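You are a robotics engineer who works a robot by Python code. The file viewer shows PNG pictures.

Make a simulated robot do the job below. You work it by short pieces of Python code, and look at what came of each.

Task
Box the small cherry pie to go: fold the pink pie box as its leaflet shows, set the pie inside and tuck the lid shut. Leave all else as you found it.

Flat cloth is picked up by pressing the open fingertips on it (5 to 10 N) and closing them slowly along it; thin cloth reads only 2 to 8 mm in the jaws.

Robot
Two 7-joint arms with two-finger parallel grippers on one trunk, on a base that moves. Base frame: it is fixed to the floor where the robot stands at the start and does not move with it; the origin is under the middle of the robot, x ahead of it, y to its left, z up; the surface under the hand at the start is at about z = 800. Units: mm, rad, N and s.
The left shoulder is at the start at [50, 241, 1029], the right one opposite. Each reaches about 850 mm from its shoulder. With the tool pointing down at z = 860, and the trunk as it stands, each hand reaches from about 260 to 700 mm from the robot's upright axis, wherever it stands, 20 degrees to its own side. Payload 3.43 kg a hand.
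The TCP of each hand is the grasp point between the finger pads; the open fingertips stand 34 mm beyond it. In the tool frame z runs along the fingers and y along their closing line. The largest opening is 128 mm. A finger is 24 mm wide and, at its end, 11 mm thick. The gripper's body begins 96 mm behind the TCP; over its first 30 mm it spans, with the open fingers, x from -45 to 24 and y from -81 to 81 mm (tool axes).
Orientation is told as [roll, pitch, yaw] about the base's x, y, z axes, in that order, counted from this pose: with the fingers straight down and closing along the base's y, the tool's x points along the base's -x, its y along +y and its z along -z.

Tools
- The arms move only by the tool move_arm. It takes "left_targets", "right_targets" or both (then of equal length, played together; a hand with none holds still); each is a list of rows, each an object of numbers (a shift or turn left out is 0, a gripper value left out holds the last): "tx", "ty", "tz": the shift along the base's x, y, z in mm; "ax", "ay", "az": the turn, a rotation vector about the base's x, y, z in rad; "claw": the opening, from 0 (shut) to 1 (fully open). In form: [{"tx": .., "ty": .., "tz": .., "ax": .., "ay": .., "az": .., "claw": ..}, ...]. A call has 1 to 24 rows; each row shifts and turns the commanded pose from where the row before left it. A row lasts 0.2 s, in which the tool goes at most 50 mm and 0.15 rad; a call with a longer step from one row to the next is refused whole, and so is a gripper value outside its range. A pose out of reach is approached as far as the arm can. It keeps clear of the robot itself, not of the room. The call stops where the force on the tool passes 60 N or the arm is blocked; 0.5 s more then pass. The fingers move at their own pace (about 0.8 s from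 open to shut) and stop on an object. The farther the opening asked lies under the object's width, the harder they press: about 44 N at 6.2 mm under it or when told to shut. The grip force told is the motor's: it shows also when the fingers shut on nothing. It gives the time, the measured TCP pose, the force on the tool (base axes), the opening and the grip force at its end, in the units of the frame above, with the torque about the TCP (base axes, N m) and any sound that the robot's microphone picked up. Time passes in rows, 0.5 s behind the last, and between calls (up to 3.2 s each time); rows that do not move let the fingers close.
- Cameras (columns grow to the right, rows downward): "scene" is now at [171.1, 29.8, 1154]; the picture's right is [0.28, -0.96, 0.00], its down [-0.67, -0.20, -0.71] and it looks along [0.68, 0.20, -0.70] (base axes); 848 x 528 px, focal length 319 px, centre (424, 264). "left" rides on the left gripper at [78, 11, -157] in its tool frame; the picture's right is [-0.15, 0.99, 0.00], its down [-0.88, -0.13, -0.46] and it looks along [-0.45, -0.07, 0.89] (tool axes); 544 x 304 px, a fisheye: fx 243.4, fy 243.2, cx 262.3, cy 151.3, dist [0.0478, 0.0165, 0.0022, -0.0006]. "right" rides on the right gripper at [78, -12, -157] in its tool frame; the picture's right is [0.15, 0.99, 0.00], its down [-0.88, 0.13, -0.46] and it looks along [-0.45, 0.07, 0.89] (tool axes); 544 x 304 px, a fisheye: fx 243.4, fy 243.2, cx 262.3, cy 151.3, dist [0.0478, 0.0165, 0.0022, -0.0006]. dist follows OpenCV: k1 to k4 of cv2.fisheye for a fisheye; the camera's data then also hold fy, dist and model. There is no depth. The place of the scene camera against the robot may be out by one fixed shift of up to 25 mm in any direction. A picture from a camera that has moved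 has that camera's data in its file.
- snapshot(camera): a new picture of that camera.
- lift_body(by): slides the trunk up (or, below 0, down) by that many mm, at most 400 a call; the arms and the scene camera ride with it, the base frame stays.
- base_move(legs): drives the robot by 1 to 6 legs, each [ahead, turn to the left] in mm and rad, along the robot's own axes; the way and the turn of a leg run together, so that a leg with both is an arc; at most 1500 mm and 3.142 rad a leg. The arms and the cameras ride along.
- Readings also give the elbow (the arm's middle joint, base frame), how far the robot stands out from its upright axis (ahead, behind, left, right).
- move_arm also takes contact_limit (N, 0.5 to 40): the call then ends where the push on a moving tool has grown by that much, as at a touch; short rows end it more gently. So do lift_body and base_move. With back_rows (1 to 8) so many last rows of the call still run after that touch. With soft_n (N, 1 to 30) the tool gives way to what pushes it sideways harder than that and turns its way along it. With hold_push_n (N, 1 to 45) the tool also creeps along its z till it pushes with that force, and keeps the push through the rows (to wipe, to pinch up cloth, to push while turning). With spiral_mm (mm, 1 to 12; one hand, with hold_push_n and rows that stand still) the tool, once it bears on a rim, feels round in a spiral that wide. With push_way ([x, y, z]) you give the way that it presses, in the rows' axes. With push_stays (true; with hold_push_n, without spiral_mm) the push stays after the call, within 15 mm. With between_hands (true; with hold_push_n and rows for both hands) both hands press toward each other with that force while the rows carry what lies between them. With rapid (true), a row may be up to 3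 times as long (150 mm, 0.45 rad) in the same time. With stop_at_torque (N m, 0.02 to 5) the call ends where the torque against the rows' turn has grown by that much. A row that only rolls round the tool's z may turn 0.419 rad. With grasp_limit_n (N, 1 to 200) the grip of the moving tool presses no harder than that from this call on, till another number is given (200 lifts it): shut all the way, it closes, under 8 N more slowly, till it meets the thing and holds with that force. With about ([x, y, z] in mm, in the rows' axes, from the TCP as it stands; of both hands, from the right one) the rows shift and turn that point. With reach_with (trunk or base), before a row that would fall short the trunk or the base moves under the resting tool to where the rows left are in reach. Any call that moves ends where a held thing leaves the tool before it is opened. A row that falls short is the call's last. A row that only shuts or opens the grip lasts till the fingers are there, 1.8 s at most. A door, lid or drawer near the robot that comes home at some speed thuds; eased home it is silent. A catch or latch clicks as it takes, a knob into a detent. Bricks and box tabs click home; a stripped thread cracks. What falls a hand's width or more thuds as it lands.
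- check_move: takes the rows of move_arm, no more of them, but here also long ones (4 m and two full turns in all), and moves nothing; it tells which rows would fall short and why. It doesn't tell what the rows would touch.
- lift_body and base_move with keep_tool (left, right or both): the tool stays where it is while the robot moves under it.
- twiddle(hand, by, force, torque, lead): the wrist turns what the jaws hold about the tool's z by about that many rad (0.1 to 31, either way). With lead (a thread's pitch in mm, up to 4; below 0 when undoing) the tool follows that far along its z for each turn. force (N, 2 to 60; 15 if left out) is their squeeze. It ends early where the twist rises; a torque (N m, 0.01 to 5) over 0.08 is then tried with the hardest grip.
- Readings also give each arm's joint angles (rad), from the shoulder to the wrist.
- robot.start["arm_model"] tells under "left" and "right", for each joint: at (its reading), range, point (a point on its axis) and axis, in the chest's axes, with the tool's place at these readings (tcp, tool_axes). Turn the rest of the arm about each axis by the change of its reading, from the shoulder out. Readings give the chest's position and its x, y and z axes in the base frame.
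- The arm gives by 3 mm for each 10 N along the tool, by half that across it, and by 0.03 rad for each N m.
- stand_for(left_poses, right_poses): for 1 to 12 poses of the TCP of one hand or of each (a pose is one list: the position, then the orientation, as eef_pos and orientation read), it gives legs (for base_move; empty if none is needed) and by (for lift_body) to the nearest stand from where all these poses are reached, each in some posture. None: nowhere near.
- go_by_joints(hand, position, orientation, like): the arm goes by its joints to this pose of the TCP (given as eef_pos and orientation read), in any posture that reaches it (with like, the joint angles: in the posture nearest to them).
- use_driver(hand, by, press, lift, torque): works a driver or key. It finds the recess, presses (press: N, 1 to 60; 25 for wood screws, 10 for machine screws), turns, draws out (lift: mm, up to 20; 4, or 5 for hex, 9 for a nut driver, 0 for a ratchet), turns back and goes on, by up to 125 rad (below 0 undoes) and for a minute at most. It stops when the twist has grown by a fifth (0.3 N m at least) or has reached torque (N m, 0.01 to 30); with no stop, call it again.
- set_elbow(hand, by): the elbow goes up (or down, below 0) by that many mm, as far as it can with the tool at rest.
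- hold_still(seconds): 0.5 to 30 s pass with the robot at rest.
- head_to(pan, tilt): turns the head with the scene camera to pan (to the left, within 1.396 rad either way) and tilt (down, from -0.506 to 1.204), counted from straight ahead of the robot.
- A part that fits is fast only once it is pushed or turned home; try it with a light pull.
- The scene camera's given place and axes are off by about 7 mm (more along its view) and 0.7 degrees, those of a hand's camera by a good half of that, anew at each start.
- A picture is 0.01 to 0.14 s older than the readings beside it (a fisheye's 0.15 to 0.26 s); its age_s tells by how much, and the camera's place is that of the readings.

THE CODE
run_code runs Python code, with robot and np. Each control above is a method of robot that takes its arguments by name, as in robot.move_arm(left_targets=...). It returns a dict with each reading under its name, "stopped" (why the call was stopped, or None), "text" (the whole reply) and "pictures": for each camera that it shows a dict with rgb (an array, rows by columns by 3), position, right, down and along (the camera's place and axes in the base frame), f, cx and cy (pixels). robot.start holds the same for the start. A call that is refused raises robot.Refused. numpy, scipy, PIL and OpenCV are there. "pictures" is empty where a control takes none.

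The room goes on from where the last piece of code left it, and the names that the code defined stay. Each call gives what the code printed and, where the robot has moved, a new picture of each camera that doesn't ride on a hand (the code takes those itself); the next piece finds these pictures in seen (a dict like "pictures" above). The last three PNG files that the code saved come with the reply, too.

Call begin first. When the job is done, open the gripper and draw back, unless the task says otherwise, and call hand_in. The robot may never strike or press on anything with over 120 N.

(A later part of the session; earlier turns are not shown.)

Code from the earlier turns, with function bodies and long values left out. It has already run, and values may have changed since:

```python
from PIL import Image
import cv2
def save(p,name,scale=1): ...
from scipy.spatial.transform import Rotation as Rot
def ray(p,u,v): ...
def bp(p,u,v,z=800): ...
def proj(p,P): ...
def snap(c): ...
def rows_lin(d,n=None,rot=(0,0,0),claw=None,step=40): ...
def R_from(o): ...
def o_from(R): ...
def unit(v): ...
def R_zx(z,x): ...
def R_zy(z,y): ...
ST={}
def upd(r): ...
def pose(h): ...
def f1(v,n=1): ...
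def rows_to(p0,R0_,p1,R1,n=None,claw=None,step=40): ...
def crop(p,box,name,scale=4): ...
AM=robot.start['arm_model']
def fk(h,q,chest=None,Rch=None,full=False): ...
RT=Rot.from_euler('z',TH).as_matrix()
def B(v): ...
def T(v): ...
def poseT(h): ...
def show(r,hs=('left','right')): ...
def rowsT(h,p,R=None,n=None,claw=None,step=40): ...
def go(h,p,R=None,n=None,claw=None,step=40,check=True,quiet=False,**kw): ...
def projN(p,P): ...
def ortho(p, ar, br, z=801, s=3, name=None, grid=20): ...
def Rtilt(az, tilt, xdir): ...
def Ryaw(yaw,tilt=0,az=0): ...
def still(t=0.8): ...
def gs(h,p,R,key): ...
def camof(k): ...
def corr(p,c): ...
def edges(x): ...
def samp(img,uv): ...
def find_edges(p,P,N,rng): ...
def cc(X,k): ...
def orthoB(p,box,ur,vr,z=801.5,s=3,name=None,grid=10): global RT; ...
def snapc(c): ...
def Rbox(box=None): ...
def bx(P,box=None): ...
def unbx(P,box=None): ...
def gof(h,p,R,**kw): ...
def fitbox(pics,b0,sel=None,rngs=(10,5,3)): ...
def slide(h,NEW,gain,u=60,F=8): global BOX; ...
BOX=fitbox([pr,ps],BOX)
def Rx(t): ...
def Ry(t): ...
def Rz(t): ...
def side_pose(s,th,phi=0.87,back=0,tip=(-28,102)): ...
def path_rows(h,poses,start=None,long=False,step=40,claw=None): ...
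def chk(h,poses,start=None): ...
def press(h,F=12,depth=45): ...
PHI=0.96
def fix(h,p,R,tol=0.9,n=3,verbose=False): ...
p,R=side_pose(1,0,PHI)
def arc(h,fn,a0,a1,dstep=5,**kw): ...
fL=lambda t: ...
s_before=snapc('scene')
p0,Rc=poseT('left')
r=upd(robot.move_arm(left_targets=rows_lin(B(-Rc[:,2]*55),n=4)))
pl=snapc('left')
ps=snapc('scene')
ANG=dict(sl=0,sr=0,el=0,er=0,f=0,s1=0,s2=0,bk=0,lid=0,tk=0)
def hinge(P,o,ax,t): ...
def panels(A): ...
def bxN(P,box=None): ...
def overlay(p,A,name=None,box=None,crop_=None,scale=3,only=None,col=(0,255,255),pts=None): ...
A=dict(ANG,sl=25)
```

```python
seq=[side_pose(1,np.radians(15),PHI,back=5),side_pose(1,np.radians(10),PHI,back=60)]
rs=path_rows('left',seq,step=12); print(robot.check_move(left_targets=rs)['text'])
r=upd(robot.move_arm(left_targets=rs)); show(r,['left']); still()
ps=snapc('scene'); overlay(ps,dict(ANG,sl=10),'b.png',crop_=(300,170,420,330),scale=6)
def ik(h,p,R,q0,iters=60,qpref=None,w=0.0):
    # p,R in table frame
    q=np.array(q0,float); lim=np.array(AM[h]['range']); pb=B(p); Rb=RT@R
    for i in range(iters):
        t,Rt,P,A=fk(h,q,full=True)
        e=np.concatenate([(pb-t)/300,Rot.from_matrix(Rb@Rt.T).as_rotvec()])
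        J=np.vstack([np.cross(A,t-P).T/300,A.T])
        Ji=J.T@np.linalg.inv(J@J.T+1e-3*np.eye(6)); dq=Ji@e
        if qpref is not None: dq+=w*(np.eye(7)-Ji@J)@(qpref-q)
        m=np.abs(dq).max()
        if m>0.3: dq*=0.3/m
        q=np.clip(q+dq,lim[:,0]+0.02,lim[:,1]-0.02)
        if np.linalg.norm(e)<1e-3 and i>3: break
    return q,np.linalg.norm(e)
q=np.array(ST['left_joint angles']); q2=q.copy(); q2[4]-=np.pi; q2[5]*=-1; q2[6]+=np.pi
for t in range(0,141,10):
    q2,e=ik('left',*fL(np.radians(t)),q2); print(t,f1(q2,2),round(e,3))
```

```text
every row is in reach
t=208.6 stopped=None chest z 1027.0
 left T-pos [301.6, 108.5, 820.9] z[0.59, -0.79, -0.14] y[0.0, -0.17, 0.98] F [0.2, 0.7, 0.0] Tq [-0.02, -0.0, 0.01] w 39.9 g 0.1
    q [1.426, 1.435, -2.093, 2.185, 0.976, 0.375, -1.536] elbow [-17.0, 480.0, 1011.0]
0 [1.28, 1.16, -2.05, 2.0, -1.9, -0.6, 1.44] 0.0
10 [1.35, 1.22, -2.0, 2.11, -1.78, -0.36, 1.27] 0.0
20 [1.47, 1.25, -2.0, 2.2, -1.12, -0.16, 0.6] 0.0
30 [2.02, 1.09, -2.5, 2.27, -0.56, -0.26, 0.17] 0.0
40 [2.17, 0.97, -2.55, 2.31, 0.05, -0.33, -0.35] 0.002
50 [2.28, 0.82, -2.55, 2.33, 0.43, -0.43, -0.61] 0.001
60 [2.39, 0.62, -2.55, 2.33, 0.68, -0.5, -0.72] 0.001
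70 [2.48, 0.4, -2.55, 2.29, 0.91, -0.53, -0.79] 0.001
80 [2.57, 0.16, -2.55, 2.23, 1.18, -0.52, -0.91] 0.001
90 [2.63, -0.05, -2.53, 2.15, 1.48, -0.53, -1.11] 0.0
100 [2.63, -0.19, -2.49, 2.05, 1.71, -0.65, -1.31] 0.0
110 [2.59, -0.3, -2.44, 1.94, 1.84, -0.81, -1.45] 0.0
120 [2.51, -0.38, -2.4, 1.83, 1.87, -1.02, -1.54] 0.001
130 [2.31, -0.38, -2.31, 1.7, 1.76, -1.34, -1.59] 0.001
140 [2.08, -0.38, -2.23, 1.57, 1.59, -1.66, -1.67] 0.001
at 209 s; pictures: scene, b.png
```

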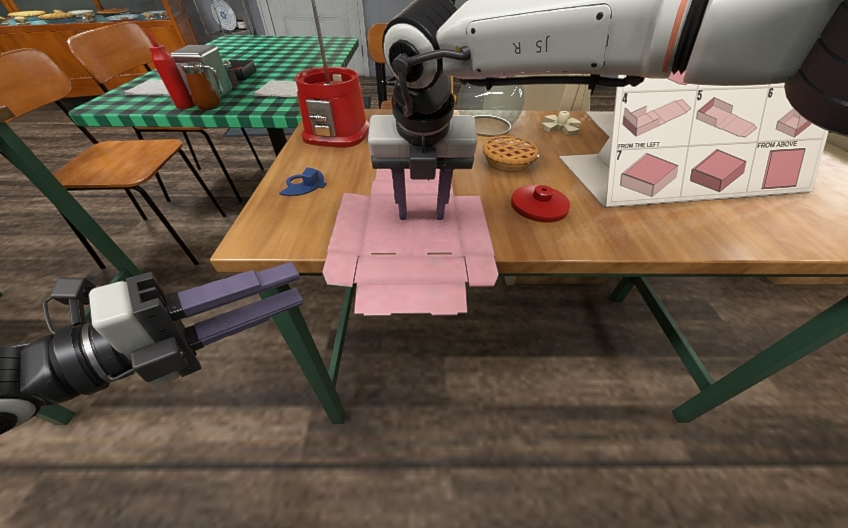

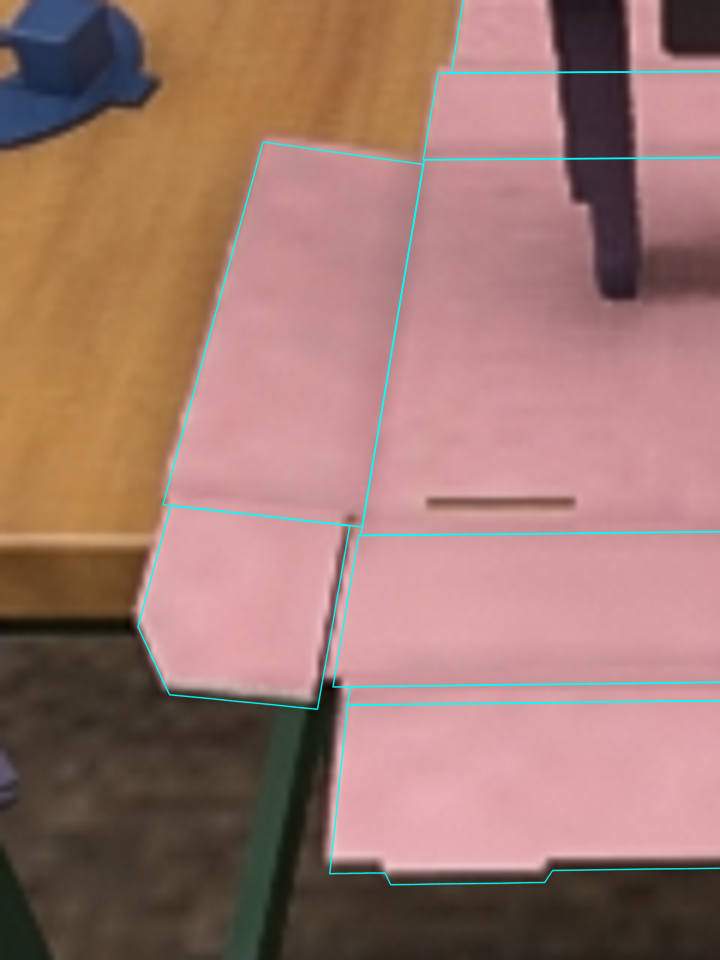

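```python
def fside(s):
    def f(t,back=0):
        d=np.degrees(t)
        phi=np.radians(np.interp(d,[10,30,60],[66,78,84])); tu=np.interp(d,[40,70],[-26,4]); 
        return side_pose(s,t,phi,back,tip=(tu,103))
    return f
fL=fside(1)
def simq(h,poses,q=None):
    q=np.array(ST[h+'_joint angles']) if q is None else q
    for i,(p,R) in enumerate(poses):
        q,e=ik(h,p,R,q); print(i,f1(q,2),round(e,3))
seq=[fL(np.radians(10),55),fL(np.radians(10),0)]+[fL(np.radians(t)) for t in range(15,121,5)]
chk('left',seq); simq('left',seq)
```

```text
left hand would fall short: row 19, 20, 21, 22, 23, 24 (row 19: the arm would meet the other arm; short by 5.0 mm and 0.087 rad; the last pose is in reach with the trunk moved by 150.0 mm; with reach_with the robot looks for a place from which the rows are in reach)
0 [1.63, 1.33, -2.23, 1.96, 0.45, 0.56, -0.92] 0.0
1 [1.52, 1.17, -2.12, 1.93, 0.67, 0.47, -1.1] 0.0
2 [1.69, 1.14, -2.25, 1.93, 0.51, 0.44, -0.91] 0.0
3 [1.86, 1.08, -2.38, 1.92, 0.39, 0.44, -0.74] 0.0
4 [2.01, 1.0, -2.49, 1.91, 0.3, 0.45, -0.61] 0.0
5 [2.1, 0.93, -2.55, 1.89, 0.18, 0.48, -0.43] 0.001
6 [2.15, 0.89, -2.55, 1.89, 0.0, 0.46, -0.22] 0.001
7 [2.2, 0.84, -2.55, 1.89, -0.16, 0.47, -0.03] 0.001
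8 [2.24, 0.77, -2.55, 1.87, -0.26, 0.5, 0.12] 0.001
9 [2.27, 0.69, -2.55, 1.83, -0.34, 0.54, 0.24] 0.001
10 [2.3, 0.6, -2.55, 1.79, -0.39, 0.59, 0.34] 0.001
11 [2.31, 0.51, -2.55, 1.74, -0.42, 0.65, 0.41] 0.001
12 [2.33, 0.43, -2.55, 1.7, -0.46, 0.69, 0.49] 0.001
13 [2.34, 0.35, -2.55, 1.66, -0.5, 0.73, 0.56] 0.001
14 [2.35, 0.27, -2.55, 1.63, -0.53, 0.78, 0.63] 0.001
15 [2.36, 0.19, -2.55, 1.6, -0.56, 0.83, 0.69] 0.001
16 [2.37, 0.12, -2.55, 1.56, -0.58, 0.89, 0.74] 0.001
17 [2.37, 0.04, -2.55, 1.51, -0.59, 0.95, 0.78] 0.001
18 [2.36, -0.04, -2.55, 1.46, -0.61, 1.01, 0.82] 0.001
19 [2.34, -0.11, -2.55, 1.4, -0.63, 1.08, 0.85] 0.001
20 [2.32, -0.18, -2.55, 1.34, -0.65, 1.16, 0.87] 0.001
21 [2.29, -0.25, -2.55, 1.27, -0.68, 1.24, 0.89] 0.001
22 [2.24, -0.31, -2.55, 1.19, -0.72, 1.33, 0.91] 0.001
23 [2.19, -0.37, -2.55, 1.11, -0.76, 1.42, 0.92] 0.001
at 209 s; pictures: scene
```

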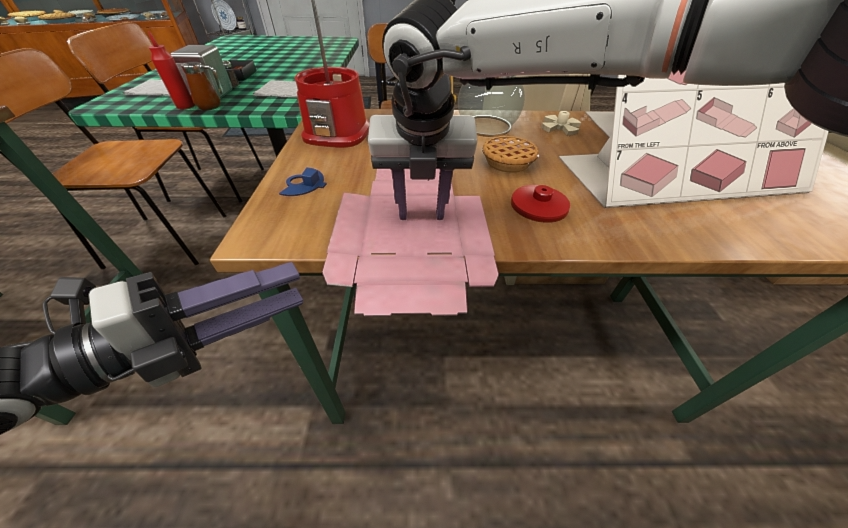

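```python
def fside(s):
    def f(t,back=0):
        d=np.degrees(t)
        phi=np.radians(np.interp(d,[10,30,50,90,120],[66,78,78,58,50])); tu=np.interp(d,[40,70],[-26,6]); 
        return side_pose(s,t,phi,back,tip=(tu,103))
    return f
fL=fside(1)
seq=[fL(np.radians(10),55),fL(np.radians(10),0)]+[fL(np.radians(t)) for t in range(15,121,5)]
chk('left',seq); simq('left',seq)
```

```text
every row is in reach
0 [1.63, 1.33, -2.23, 1.96, 0.45, 0.56, -0.92] 0.0
1 [1.52, 1.17, -2.12, 1.93, 0.67, 0.47, -1.1] 0.0
2 [1.69, 1.14, -2.25, 1.93, 0.51, 0.44, -0.91] 0.0
3 [1.86, 1.08, -2.38, 1.92, 0.39, 0.44, -0.74] 0.0
4 [2.01, 1.0, -2.49, 1.91, 0.3, 0.45, -0.61] 0.0
5 [2.1, 0.93, -2.55, 1.89, 0.18, 0.48, -0.43] 0.001
6 [2.16, 0.9, -2.55, 1.91, -0.01, 0.44, -0.22] 0.001
7 [2.21, 0.86, -2.55, 1.93, -0.2, 0.41, 0.0] 0.001
8 [2.25, 0.79, -2.55, 1.92, -0.34, 0.42, 0.19] 0.001
9 [2.29, 0.72, -2.55, 1.91, -0.46, 0.44, 0.35] 0.001
10 [2.33, 0.66, -2.55, 1.93, -0.66, 0.41, 0.59] 0.001
11 [2.37, 0.58, -2.55, 1.95, -0.86, 0.4, 0.83] 0.001
12 [2.4, 0.5, -2.55, 1.96, -1.03, 0.41, 1.05] 0.001
13 [2.43, 0.41, -2.55, 1.97, -1.17, 0.43, 1.23] 0.001
14 [2.46, 0.32, -2.55, 1.98, -1.3, 0.45, 1.41] 0.001
15 [2.49, 0.22, -2.55, 1.99, -1.38, 0.49, 1.54] 0.001
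16 [2.52, 0.11, -2.55, 2.0, -1.43, 0.52, 1.64] 0.001
17 [2.54, 0.01, -2.54, 1.99, -1.47, 0.56, 1.72] 0.0
18 [2.54, -0.06, -2.52, 1.97, -1.45, 0.63, 1.72] 0.0
19 [2.54, -0.14, -2.51, 1.94, -1.42, 0.7, 1.71] 0.0
20 [2.53, -0.21, -2.49, 1.91, -1.41, 0.76, 1.7] 0.0
21 [2.52, -0.28, -2.48, 1.87, -1.39, 0.83, 1.68] 0.0
22 [2.51, -0.35, -2.48, 1.84, -1.37, 0.89, 1.66] 0.0
23 [2.46, -0.38, -2.45, 1.8, -1.41, 1.0, 1.65] 0.001
at 209 s; pictures: scene
```

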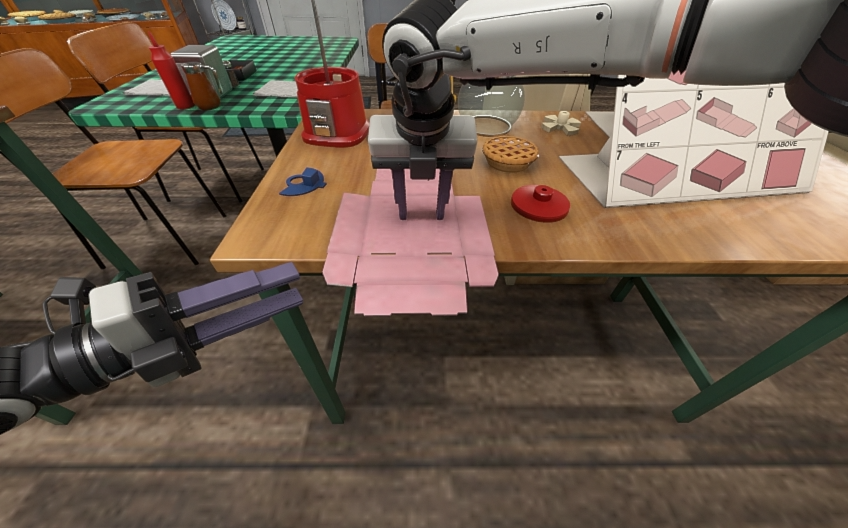

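```python
p,R=fL(np.radians(10),55); go('left',p,R,claw=0.2,quiet=True)
p,R=fL(np.radians(10),0); go('left',p,R,n=6,quiet=True,contact_limit=4); print(ST['stopped']); still(0.5); print(fix('left',p,R))
r=upd(robot.move_arm(left_targets=[dict(claw=7/128)]+[{}]*3))
def arc(h,fn,a0,a1,dstep=4,**kw):
    n=max(1,int(np.ceil(abs(a1-a0)/dstep)))
    ps=[fn(np.radians(t)) for t in np.linspace(a0,a1,n+1)]
    rs=path_rows(h,ps[1:],start=ps[0])
    c=robot.check_move(**{h+'_targets':rs})['text']
    if 'every row' not in c: raise RuntimeError(c)
    r=upd(robot.move_arm(**{h+'_targets':rs+[{},{}]},**kw))
    p0,Rc=poseT(h); e=Rbox().T@(p0-ps[-1][0])
    o='right' if h=='left' else 'left'
    ex=[l for l in r['text'].split('\n') if not l.startswith(('t:','left_','right_','trunk travel','robot x','stands out','chest ','head pan','left joints','right joints'))]
    print('ang',a1,'err',f1(e),f1(Rot.from_matrix(Rc@ps[-1][1].T).as_rotvec(),3),'F',f1(T(r[h+'_ft_force'])),'Tq',f1(T(r[h+'_ft_torque']),2),'oF',f1(T(r[o+'_ft_force'])),'q',f1(r[h+'_joint angles'],2),ex or '')
    if r['stopped'] or np.linalg.norm(e)>6 or np.linalg.norm(r[h+'_ft_force'])>14: raise RuntimeError('off')
    return r
for a in range(10,90,16):
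    r=arc('left',fL,a,a+16)
still(); save(snapc('left'),'a.png',2)
ps=snapc('scene'); overlay(ps,dict(ANG,sl=85),'b.png',crop_=(300,170,520,330),scale=6);
```

```text
None
[ 0.5  2.5 -0.7]
ang 26 err [0.4, 3.3, -1.4] [-0.003, 0.003, -0.004] F [-1.9, 0.4, -0.6] Tq [-0.03, 0.02, -0.02] oF [-0.1, -1.4, 13.0] q [1.9, 1.05, -2.36, 1.89, 0.06, 0.46, -0.41] 
ang 42 err [-2.2, 3.5, -1.1] [0.006, 0.005, 0.0] F [-3.8, 3.9, -0.2] Tq [-0.01, 0.13, -0.01] oF [1.4, -1.8, 12.5] q [2.22, 0.84, -2.56, 1.93, -0.25, 0.41, 0.06] 
ang 58 err [-0.6, 4.0, -2.0] [0.002, 0.008, 0.006] F [-1.7, 2.4, -0.3] Tq [0.03, 0.07, 0.02] oF [3.3, -2.5, 12.0] q [2.36, 0.6, -2.58, 1.95, -0.73, 0.38, 0.69] ['stopped in row 6 (left hand): the held thing left the tool; the commanded pose is now the measured one']
Traceback (most recent call last):
  File "code32", line 19, in <module>
    r=arc('left',fL,a,a+16)
  File "code32", line 16, in arc
    if r['stopped'] or np.linalg.norm(e)>6 or np.linalg.norm(r[h+'_ft_force'])>14: raise RuntimeError('off')
                                                                                   ^^^^^^^^^^^^^^^^^^^^^^^^^
RuntimeError: off
at 222 s; pictures: scene
```

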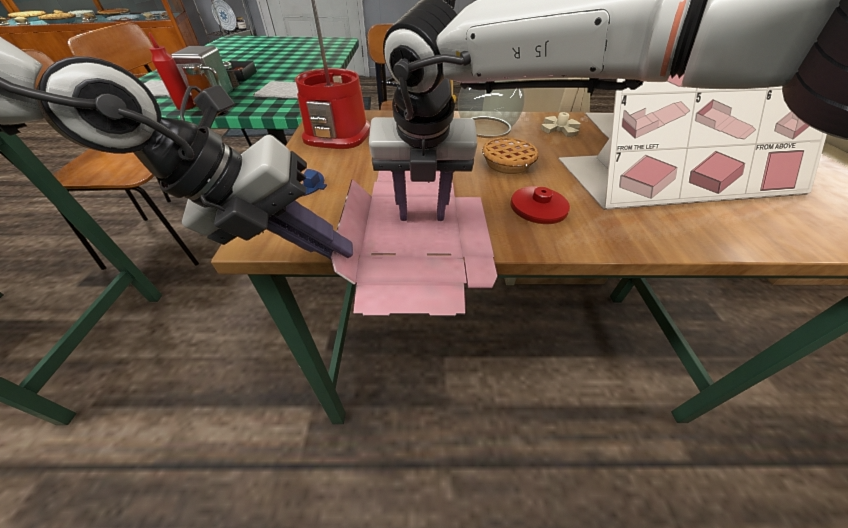

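```python
still(0.5); ps=snapc('scene'); pr=snapc('right')
# edge index sets
def selmask(parts):
    m=[]
    for s in 'lr':
        m+=['s'+s in parts]*24+['e'+s in parts]*6+['in' in parts]*8+['bk' in parts]*6+['lid' in parts]*14
    m+=['in' in parts]*8+['tk' in parts]*12
    return np.array(m)
b=fitbox([ps,pr],BOX,selmask(['sr','er','in','bk','lid','tk']))
overlay(ps,dict(ANG,sl=52),'b.png',box=b,crop_=(300,170,520,330),scale=6); overlay(snapc('left'),dict(ANG,sl=52),'a.png',box=b,scale=2.5); show(ST)
```

```text
box [391.386, -64.263, 0.005] [64, 31] 0.13
t=222.7 stopped=None chest z 1031.1
 left T-pos [368.2, 46.0, 849.2] z[0.28, -0.5, -0.82] y[0.03, -0.85, 0.53] F [-1.7, 2.5, -1.5] Tq [0.06, 0.02, 0.01] w 6.9 g 2.4
    q [2.361, 0.599, -2.58, 1.948, -0.731, 0.38, 0.693] elbow [123.0, 340.0, 1208.0]
 right T-pos [477.0, -80.7, 838.5] z[0.31, 0.0, -0.95] y[0.01, -1.0, 0.0] F [2.7, -2.8, 11.4] Tq [-0.01, -0.08, -0.1] w 50.0 g 0.0
    q [1.861, 0.093, -1.95, 1.173, -1.435, 1.213, 1.051] elbow [227.0, -315.0, 1113.0]
at 223 s; pictures: scene, b.png, a.png
```

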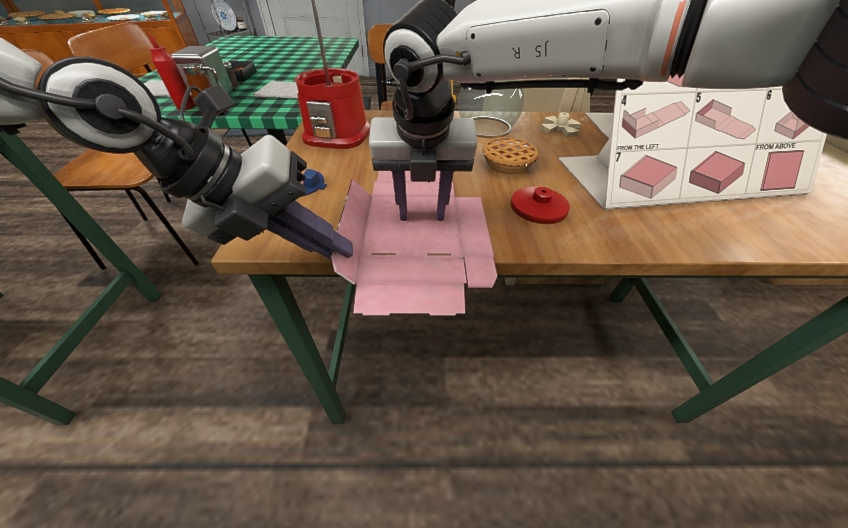

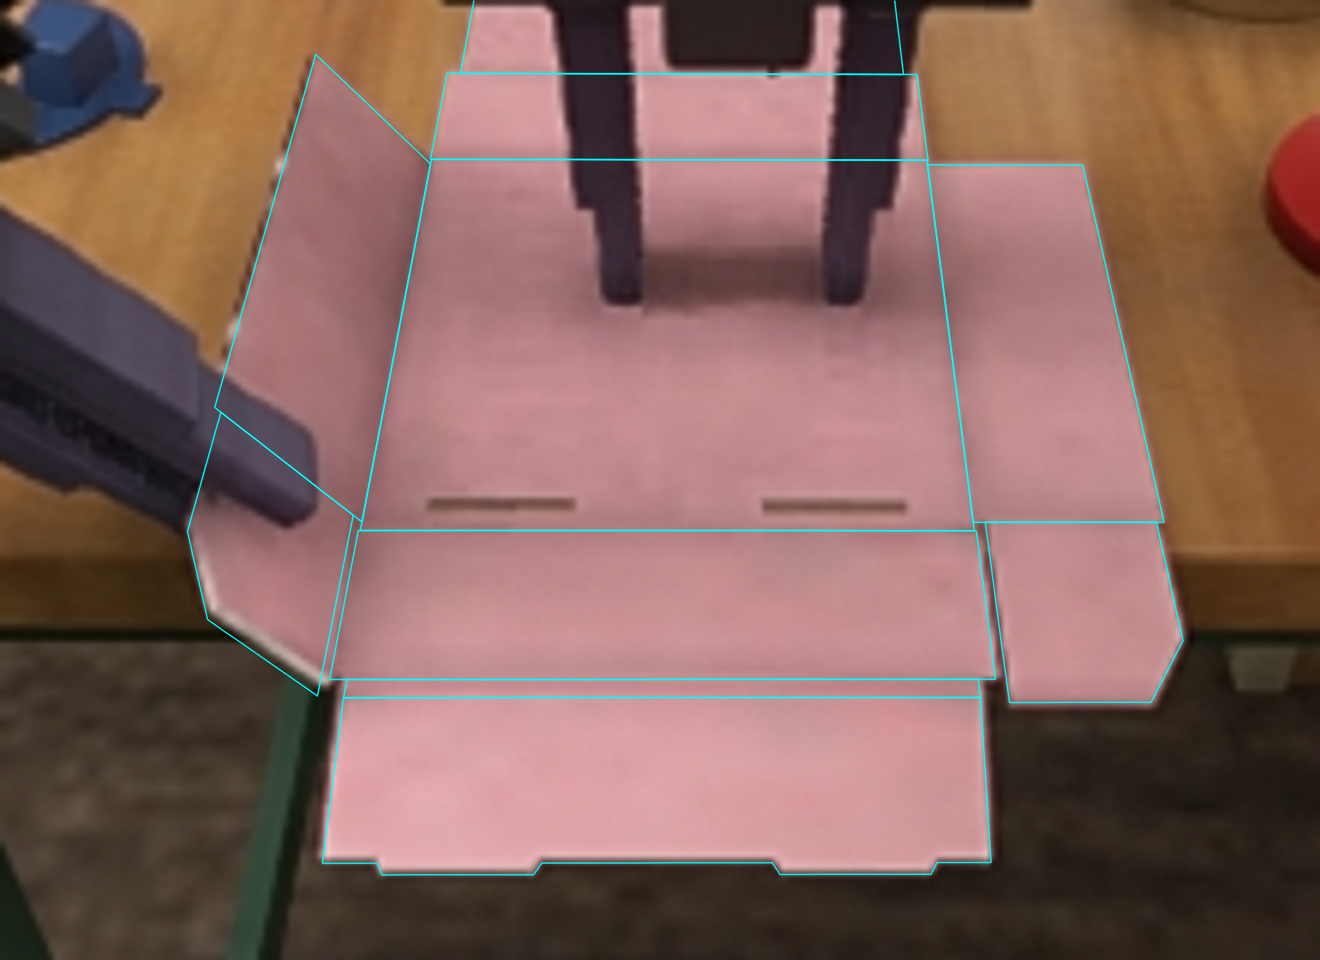

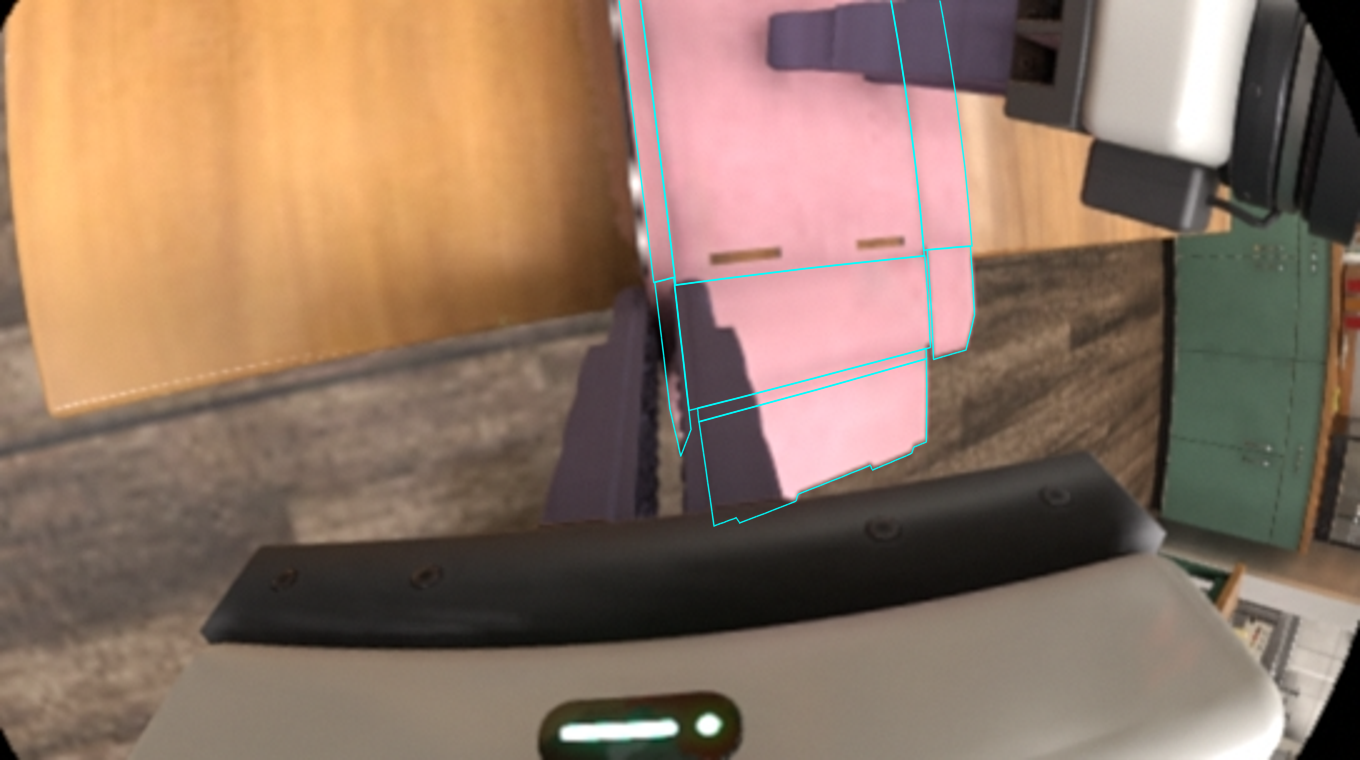

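```python
BOX=b
r=upd(robot.move_arm(right_targets=[{}]*6,hold_push_n=18,push_way=[0,0,-1],push_stays=True))
r=upd(robot.move_arm(left_targets=[dict(claw=11/128)]+[{}]*2))
p,R=fL(np.radians(58)); print(fix('left',p,R))
for a in range(58,106,16):
    r=arc('left',fL,a,a+16)
still(); 
ps=snapc('scene'); pr=snapc('right'); b=fitbox([ps,pr],BOX,selmask(['sr','er','in','bk','lid','tk']))
overlay(ps,dict(ANG,sl=100),'b.png',box=b,crop_=(300,170,520,330),scale=6);overlay(pr,dict(ANG,sl=100),'a.png',box=b,scale=2.5);
```

```text
[ 0.7 -1.3  0.8]
ang 74 err [2.8, -0.1, 1.9] [-0.003, 0.0, -0.003] F [-1.5, 2.6, -1.8] Tq [0.03, 0.03, 0.04] oF [1.9, -3.3, 18.5] q [2.43, 0.34, -2.55, 1.95, -1.24, 0.45, 1.31] 
ang 90 err [1.4, -1.0, 1.8] [-0.006, -0.008, 0.002] F [0.9, 3.1, -0.7] Tq [0.04, 0.0, 0.06] oF [1.4, -2.6, 18.4] q [2.4, 0.18, -2.4, 1.98, -1.63, 0.75, 1.72] 
ang 106 err [1.6, -0.7, 2.4] [-0.007, -0.005, -0.005] F [1.9, 3.7, 0.3] Tq [0.05, -0.03, 0.01] oF [2.1, -2.4, 18.3] q [2.27, 0.04, -2.26, 1.89, -1.69, 1.11, 1.7] 
box [391.533, -64.481, 0.006] [56, 31] 0.15
at 232 s; pictures: scene, b.png, a.png
```

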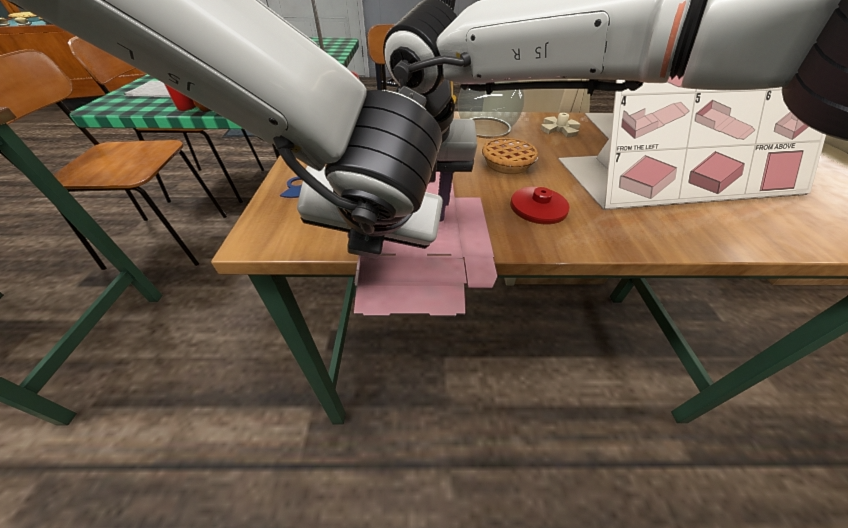

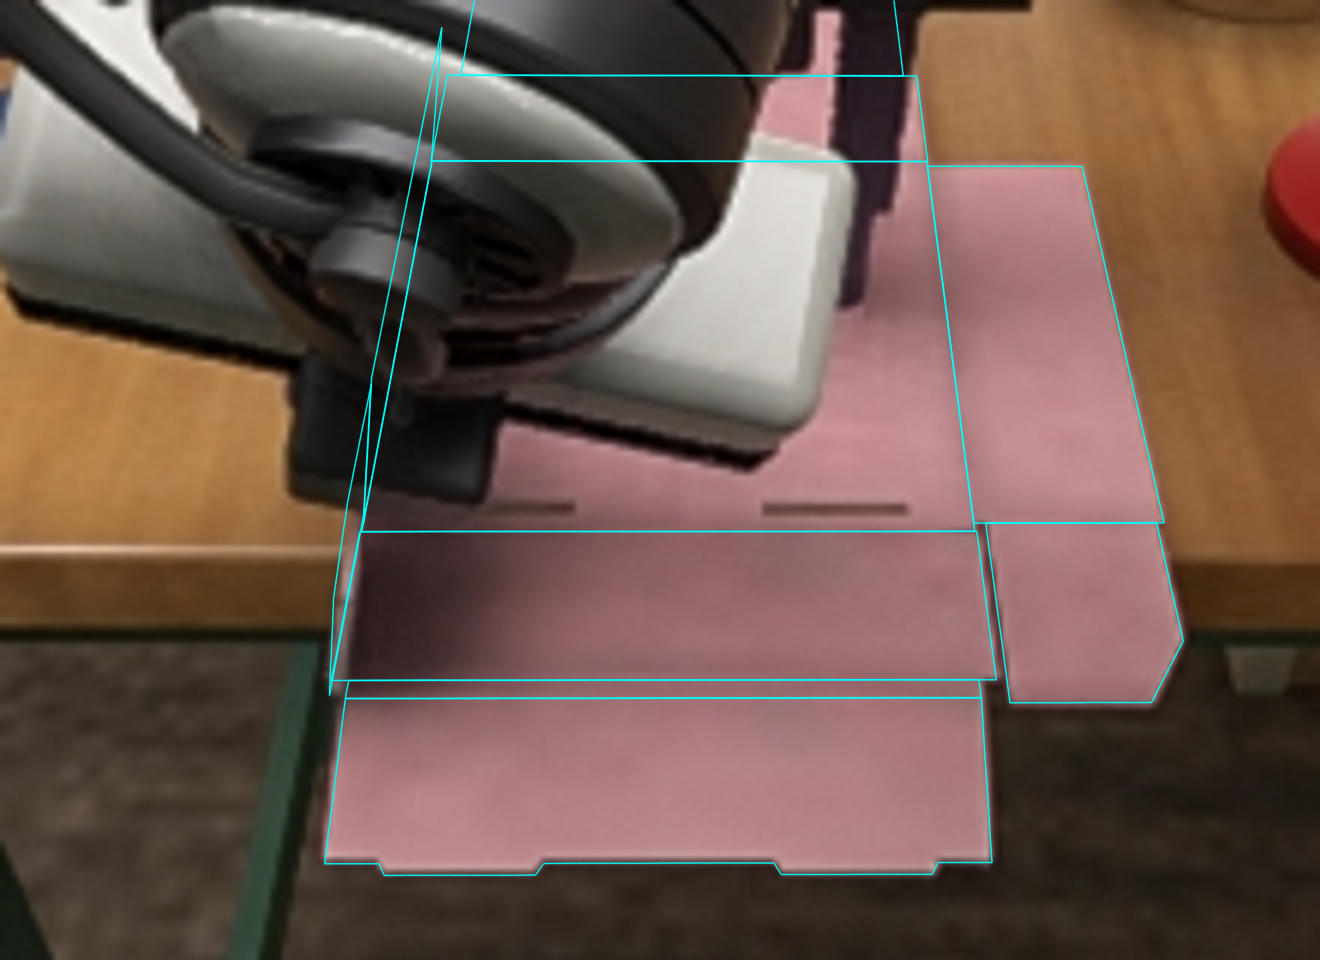

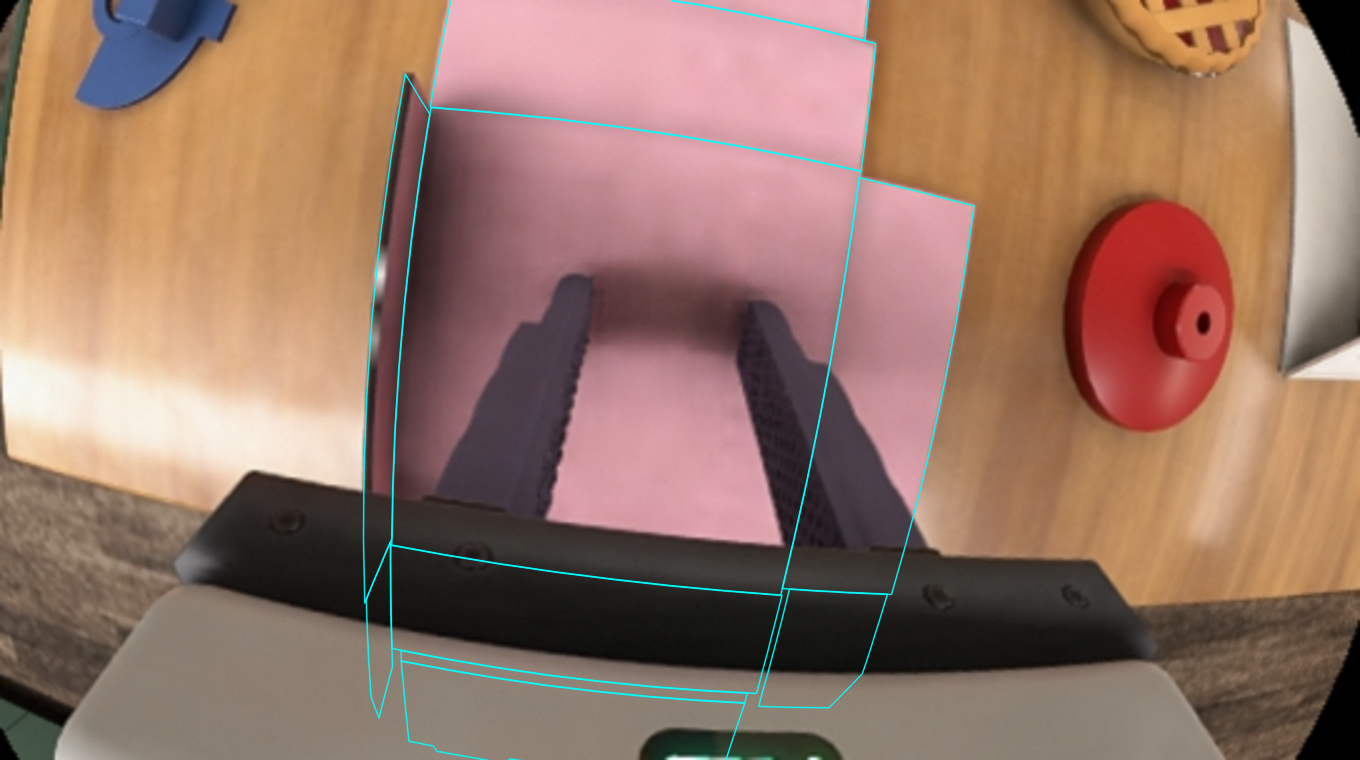

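```python
r=arc('left',fL,106,90)
r=upd(robot.move_arm(left_targets=[dict(claw=40/128)]+[{}]*3)); still(1.5)
pr=snapc('right')
def corner_pts(key,k,angs,A=None):
    A=dict(ANG if A is None else A); return np.array([panels(dict(A,**{key:a}))[k[0]][k[1]] for a in angs])
overlay(pr,None,'a.png',crop_=(110,0,230,120),scale=8,pts=corner_pts('sl',('sl',2),[60,70,80,90,100,110]));
```

```text
ang 90 err [1.1, -1.3, 2.0] [0.002, -0.003, -0.004] F [-0.4, 0.8, 0.9] Tq [0.04, -0.01, 0.06] oF [1.6, -2.9, 17.4] q [2.26, 0.29, -2.25, 1.98, -1.72, 0.94, 1.69]
at 236 s; pictures: scene, a.png
```

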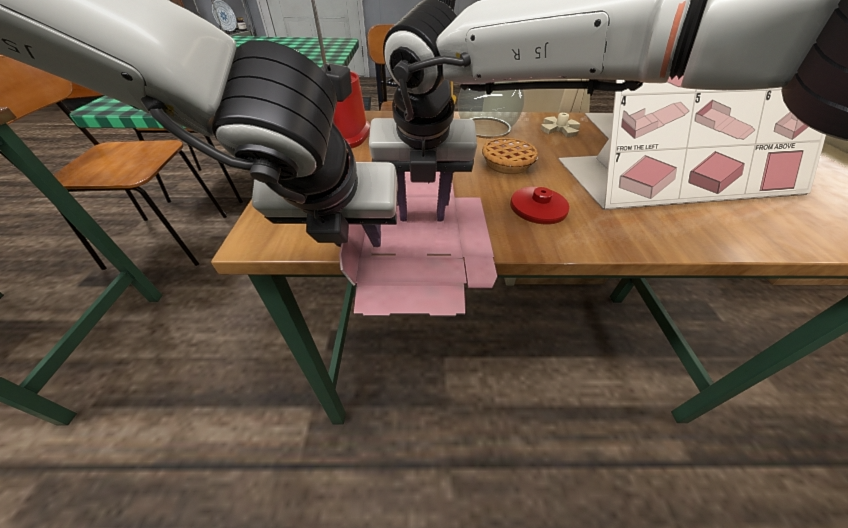

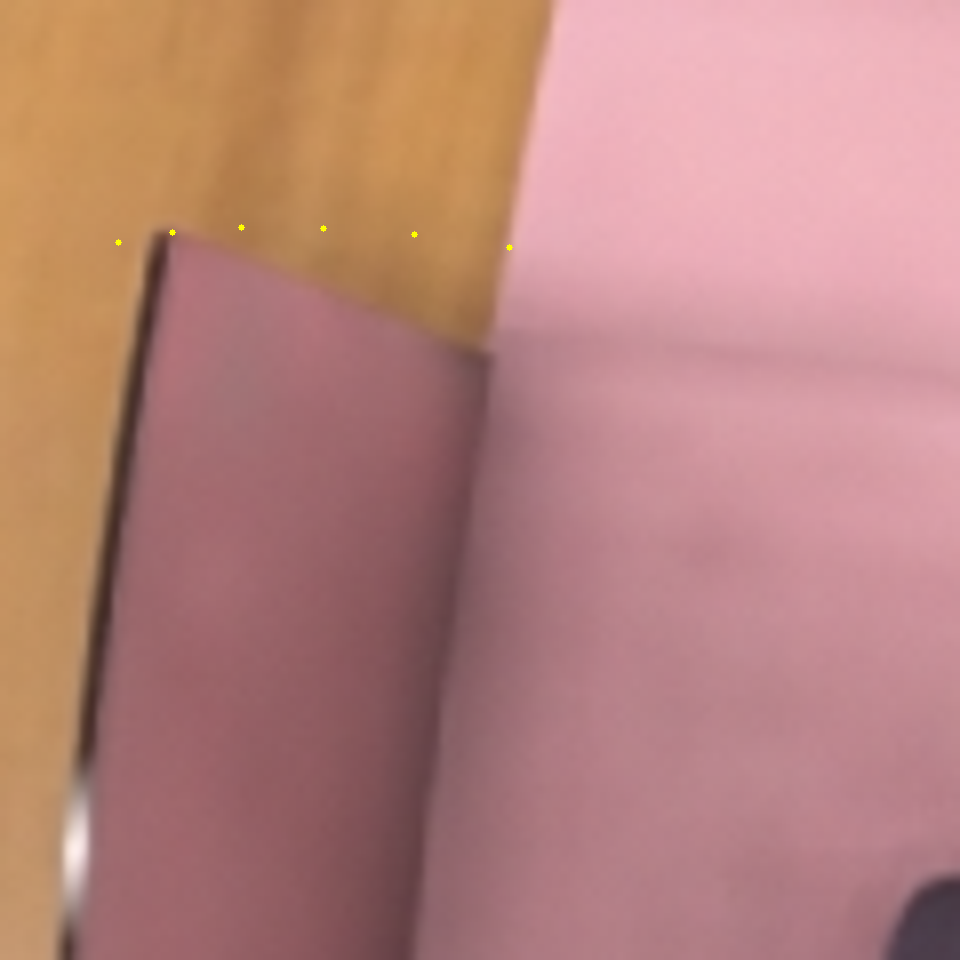

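```python
r=upd(robot.move_arm(left_targets=[dict(claw=76/128)]+[{}]*3)); still(0.6)
pr=snapc('right'); i1=overlay(pr,None,crop_=(110,0,230,120),scale=6,pts=corner_pts('sl',('sl',2),[50,60,70,80,90,100,110]))
still(10); pr=snapc('right'); i2=overlay(pr,None,crop_=(110,0,230,120),scale=6,pts=corner_pts('sl',('sl',2),[50,60,70,80,90,100,110]))
Image.fromarray(np.hstack([i1,i2])).save('a.png')
```

```text
at 248 s; pictures: scene, a.png
```

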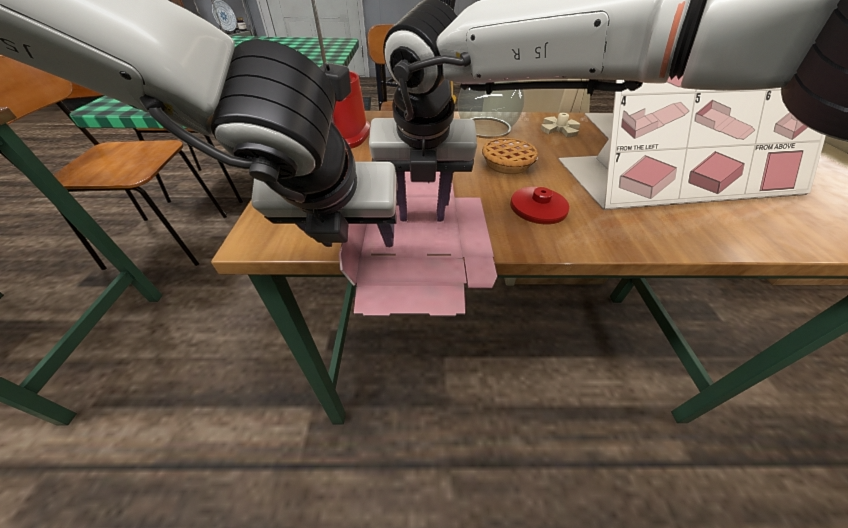

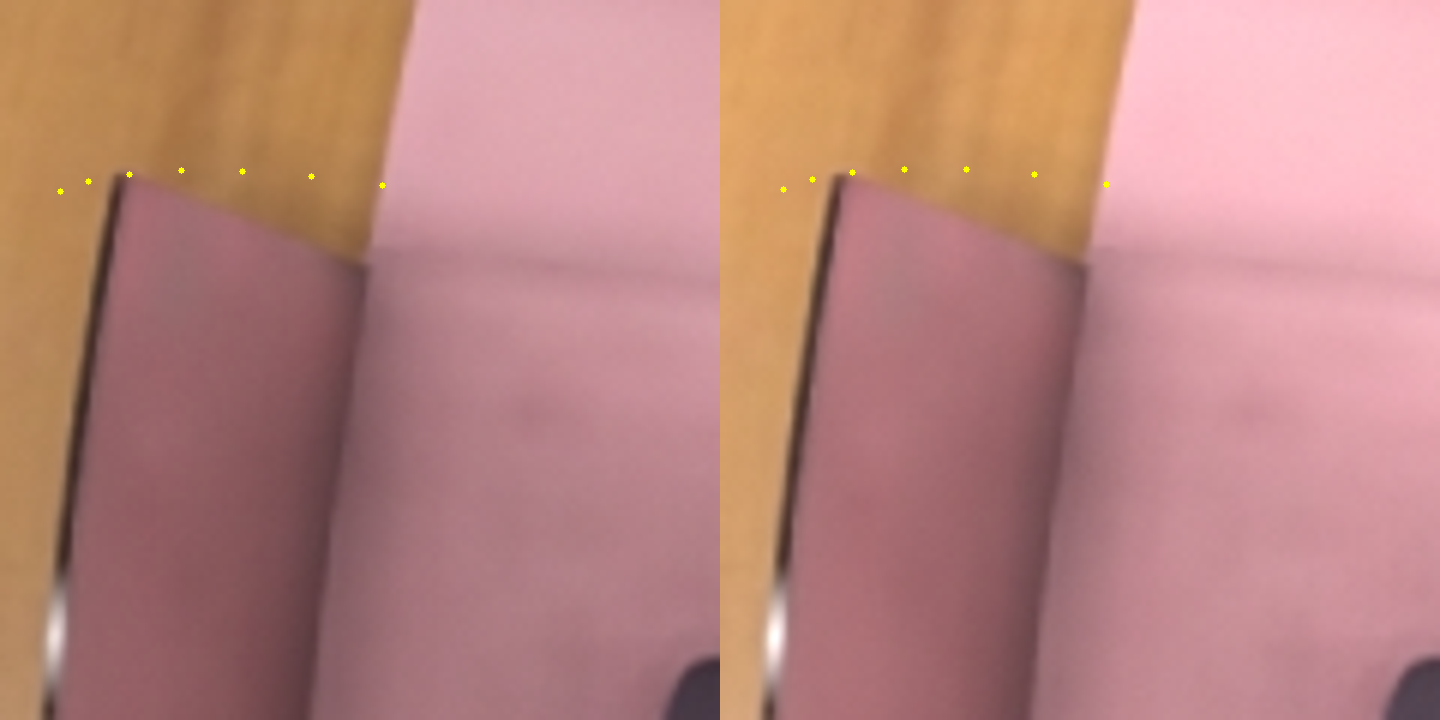

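```python
def fside(s):
    def f(t,back=0):
        d=np.degrees(t)
        phi=np.radians(np.interp(d,[10,30,50,90,120],[66,78,78,58,50])); tu=np.interp(d,[40,70],[-26,6]); tv=np.interp(d,[90,120],[103,105])
        return side_pose(s,t,phi,back,tip=(tu,tv))
    return f
fL=fside(1)
r=upd(robot.move_arm(left_targets=[dict(claw=c/128) for c in (60,45,30,20,14,9,9,9)]))
print(fix('left',*fL(np.radians(90))))
chk('left',[fL(np.radians(t)) for t in range(92,141,4)])
r=arc('left',fL,90,110); r=arc('left',fL,110,120)
still(0.6); pr=snapc('right'); overlay(pr,None,'a.png',crop_=(130,0,250,120),scale=8,pts=corner_pts('sl',('sl',2),[90,100,110,120,130]));
```

```text
[ 0.  -0.6 -0.4]
every row is in reach
ang 110 err [0.4, 0.2, 2.3] [0.002, 0.001, 0.007] F [1.3, 2.2, 0.6] Tq [0.0, -0.02, 0.03] oF [0.7, -2.4, 18.4] q [2.25, -0.02, -2.25, 1.86, -1.68, 1.19, 1.69] 
ang 120 err [1.3, -0.0, 0.8] [-0.001, -0.002, 0.003] F [0.3, 2.7, 2.8] Tq [0.03, -0.06, 0.05] oF [0.9, -1.4, 17.8] q [2.2, -0.14, -2.25, 1.79, -1.7, 1.33, 1.65]
at 256 s; pictures: scene, a.png
```

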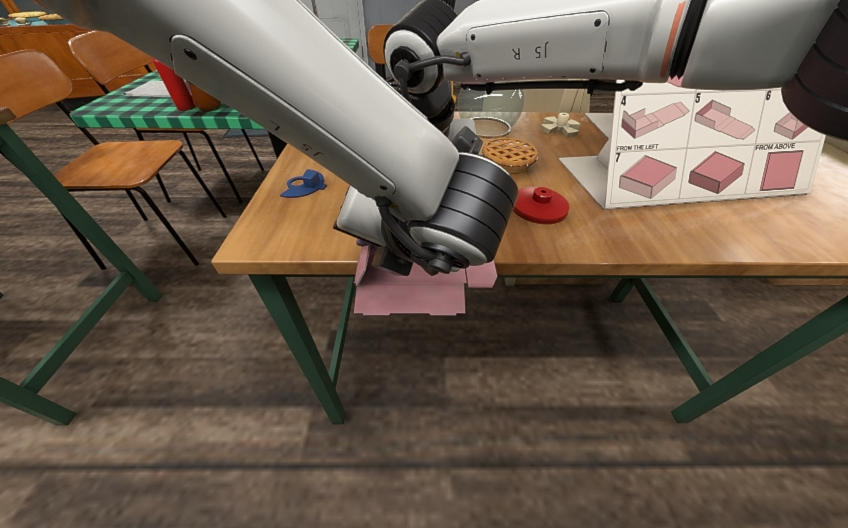

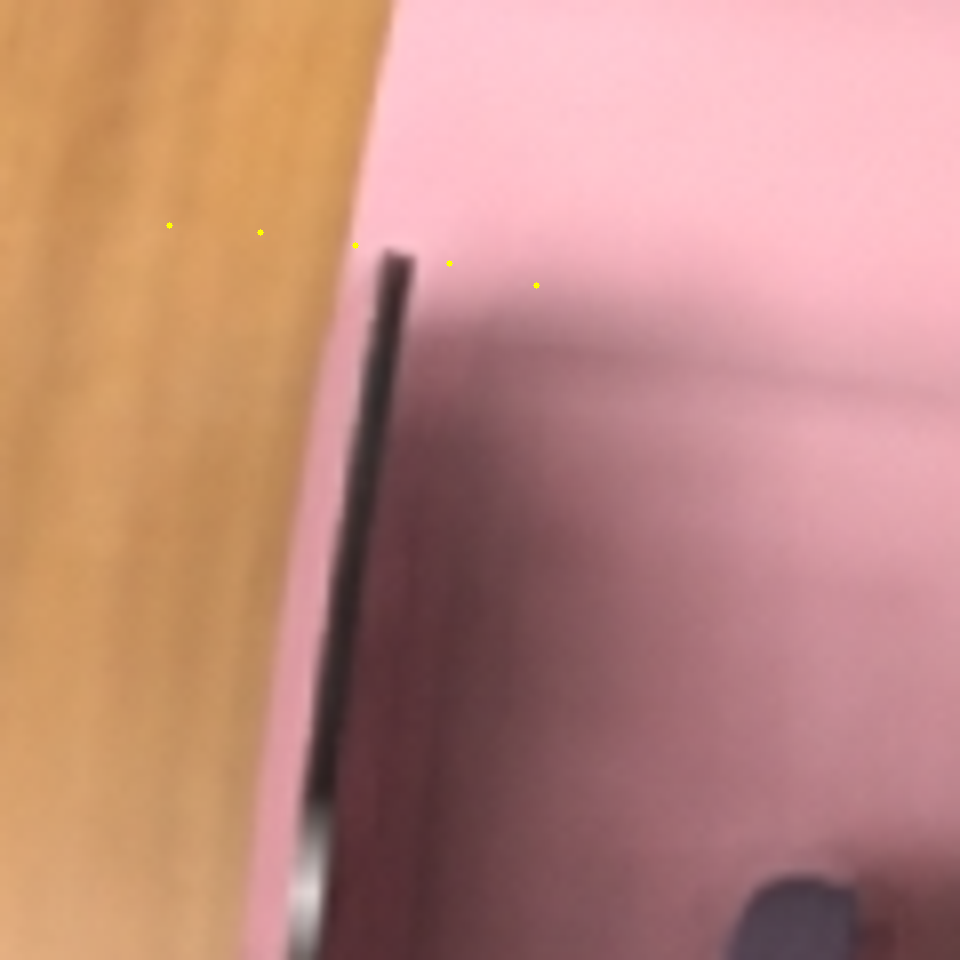

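```python
r=arc('left',fL,120,126,dstep=3); r=arc('left',fL,126,132,dstep=3)
still(2); pr=snapc('right'); i1=overlay(pr,None,crop_=(130,0,250,120),scale=6,pts=corner_pts('sl',('sl',2),[80,90,100,110,120,130]))
r=arc('left',fL,132,92,dstep=5)
r=upd(robot.move_arm(left_targets=[dict(claw=50/128)]+[{}]*3)); still(1.5)
pr=snapc('right'); i2=overlay(pr,None,crop_=(130,0,250,120),scale=6,pts=corner_pts('sl',('sl',2),[80,90,100,110,120,130]))
Image.fromarray(np.hstack([i1,i2])).save('a.png')
```

```text
ang 126 err [0.9, 0.1, 1.4] [0.002, 0.0, 0.001] F [0.8, 2.1, 2.6] Tq [-0.02, -0.02, 0.04] oF [1.5, -1.6, 17.8] q [2.13, -0.19, -2.22, 1.72, -1.71, 1.45, 1.58] 
ang 132 err [0.0, 1.1, 1.3] [-0.003, -0.003, -0.002] F [1.5, 1.5, 2.3] Tq [0.0, -0.04, 0.0] oF [0.2, -1.9, 18.9] q [2.07, -0.23, -2.21, 1.66, -1.74, 1.56, 1.52] 
ang 92 err [0.2, -0.6, -0.2] [-0.002, -0.001, -0.005] F [-0.2, 0.3, -0.4] Tq [-0.01, -0.01, 0.03] oF [0.4, -1.8, 18.7] q [2.05, 0.39, -2.01, 1.97, -1.84, 1.2, 1.63]
at 266 s; pictures: scene, a.png
```

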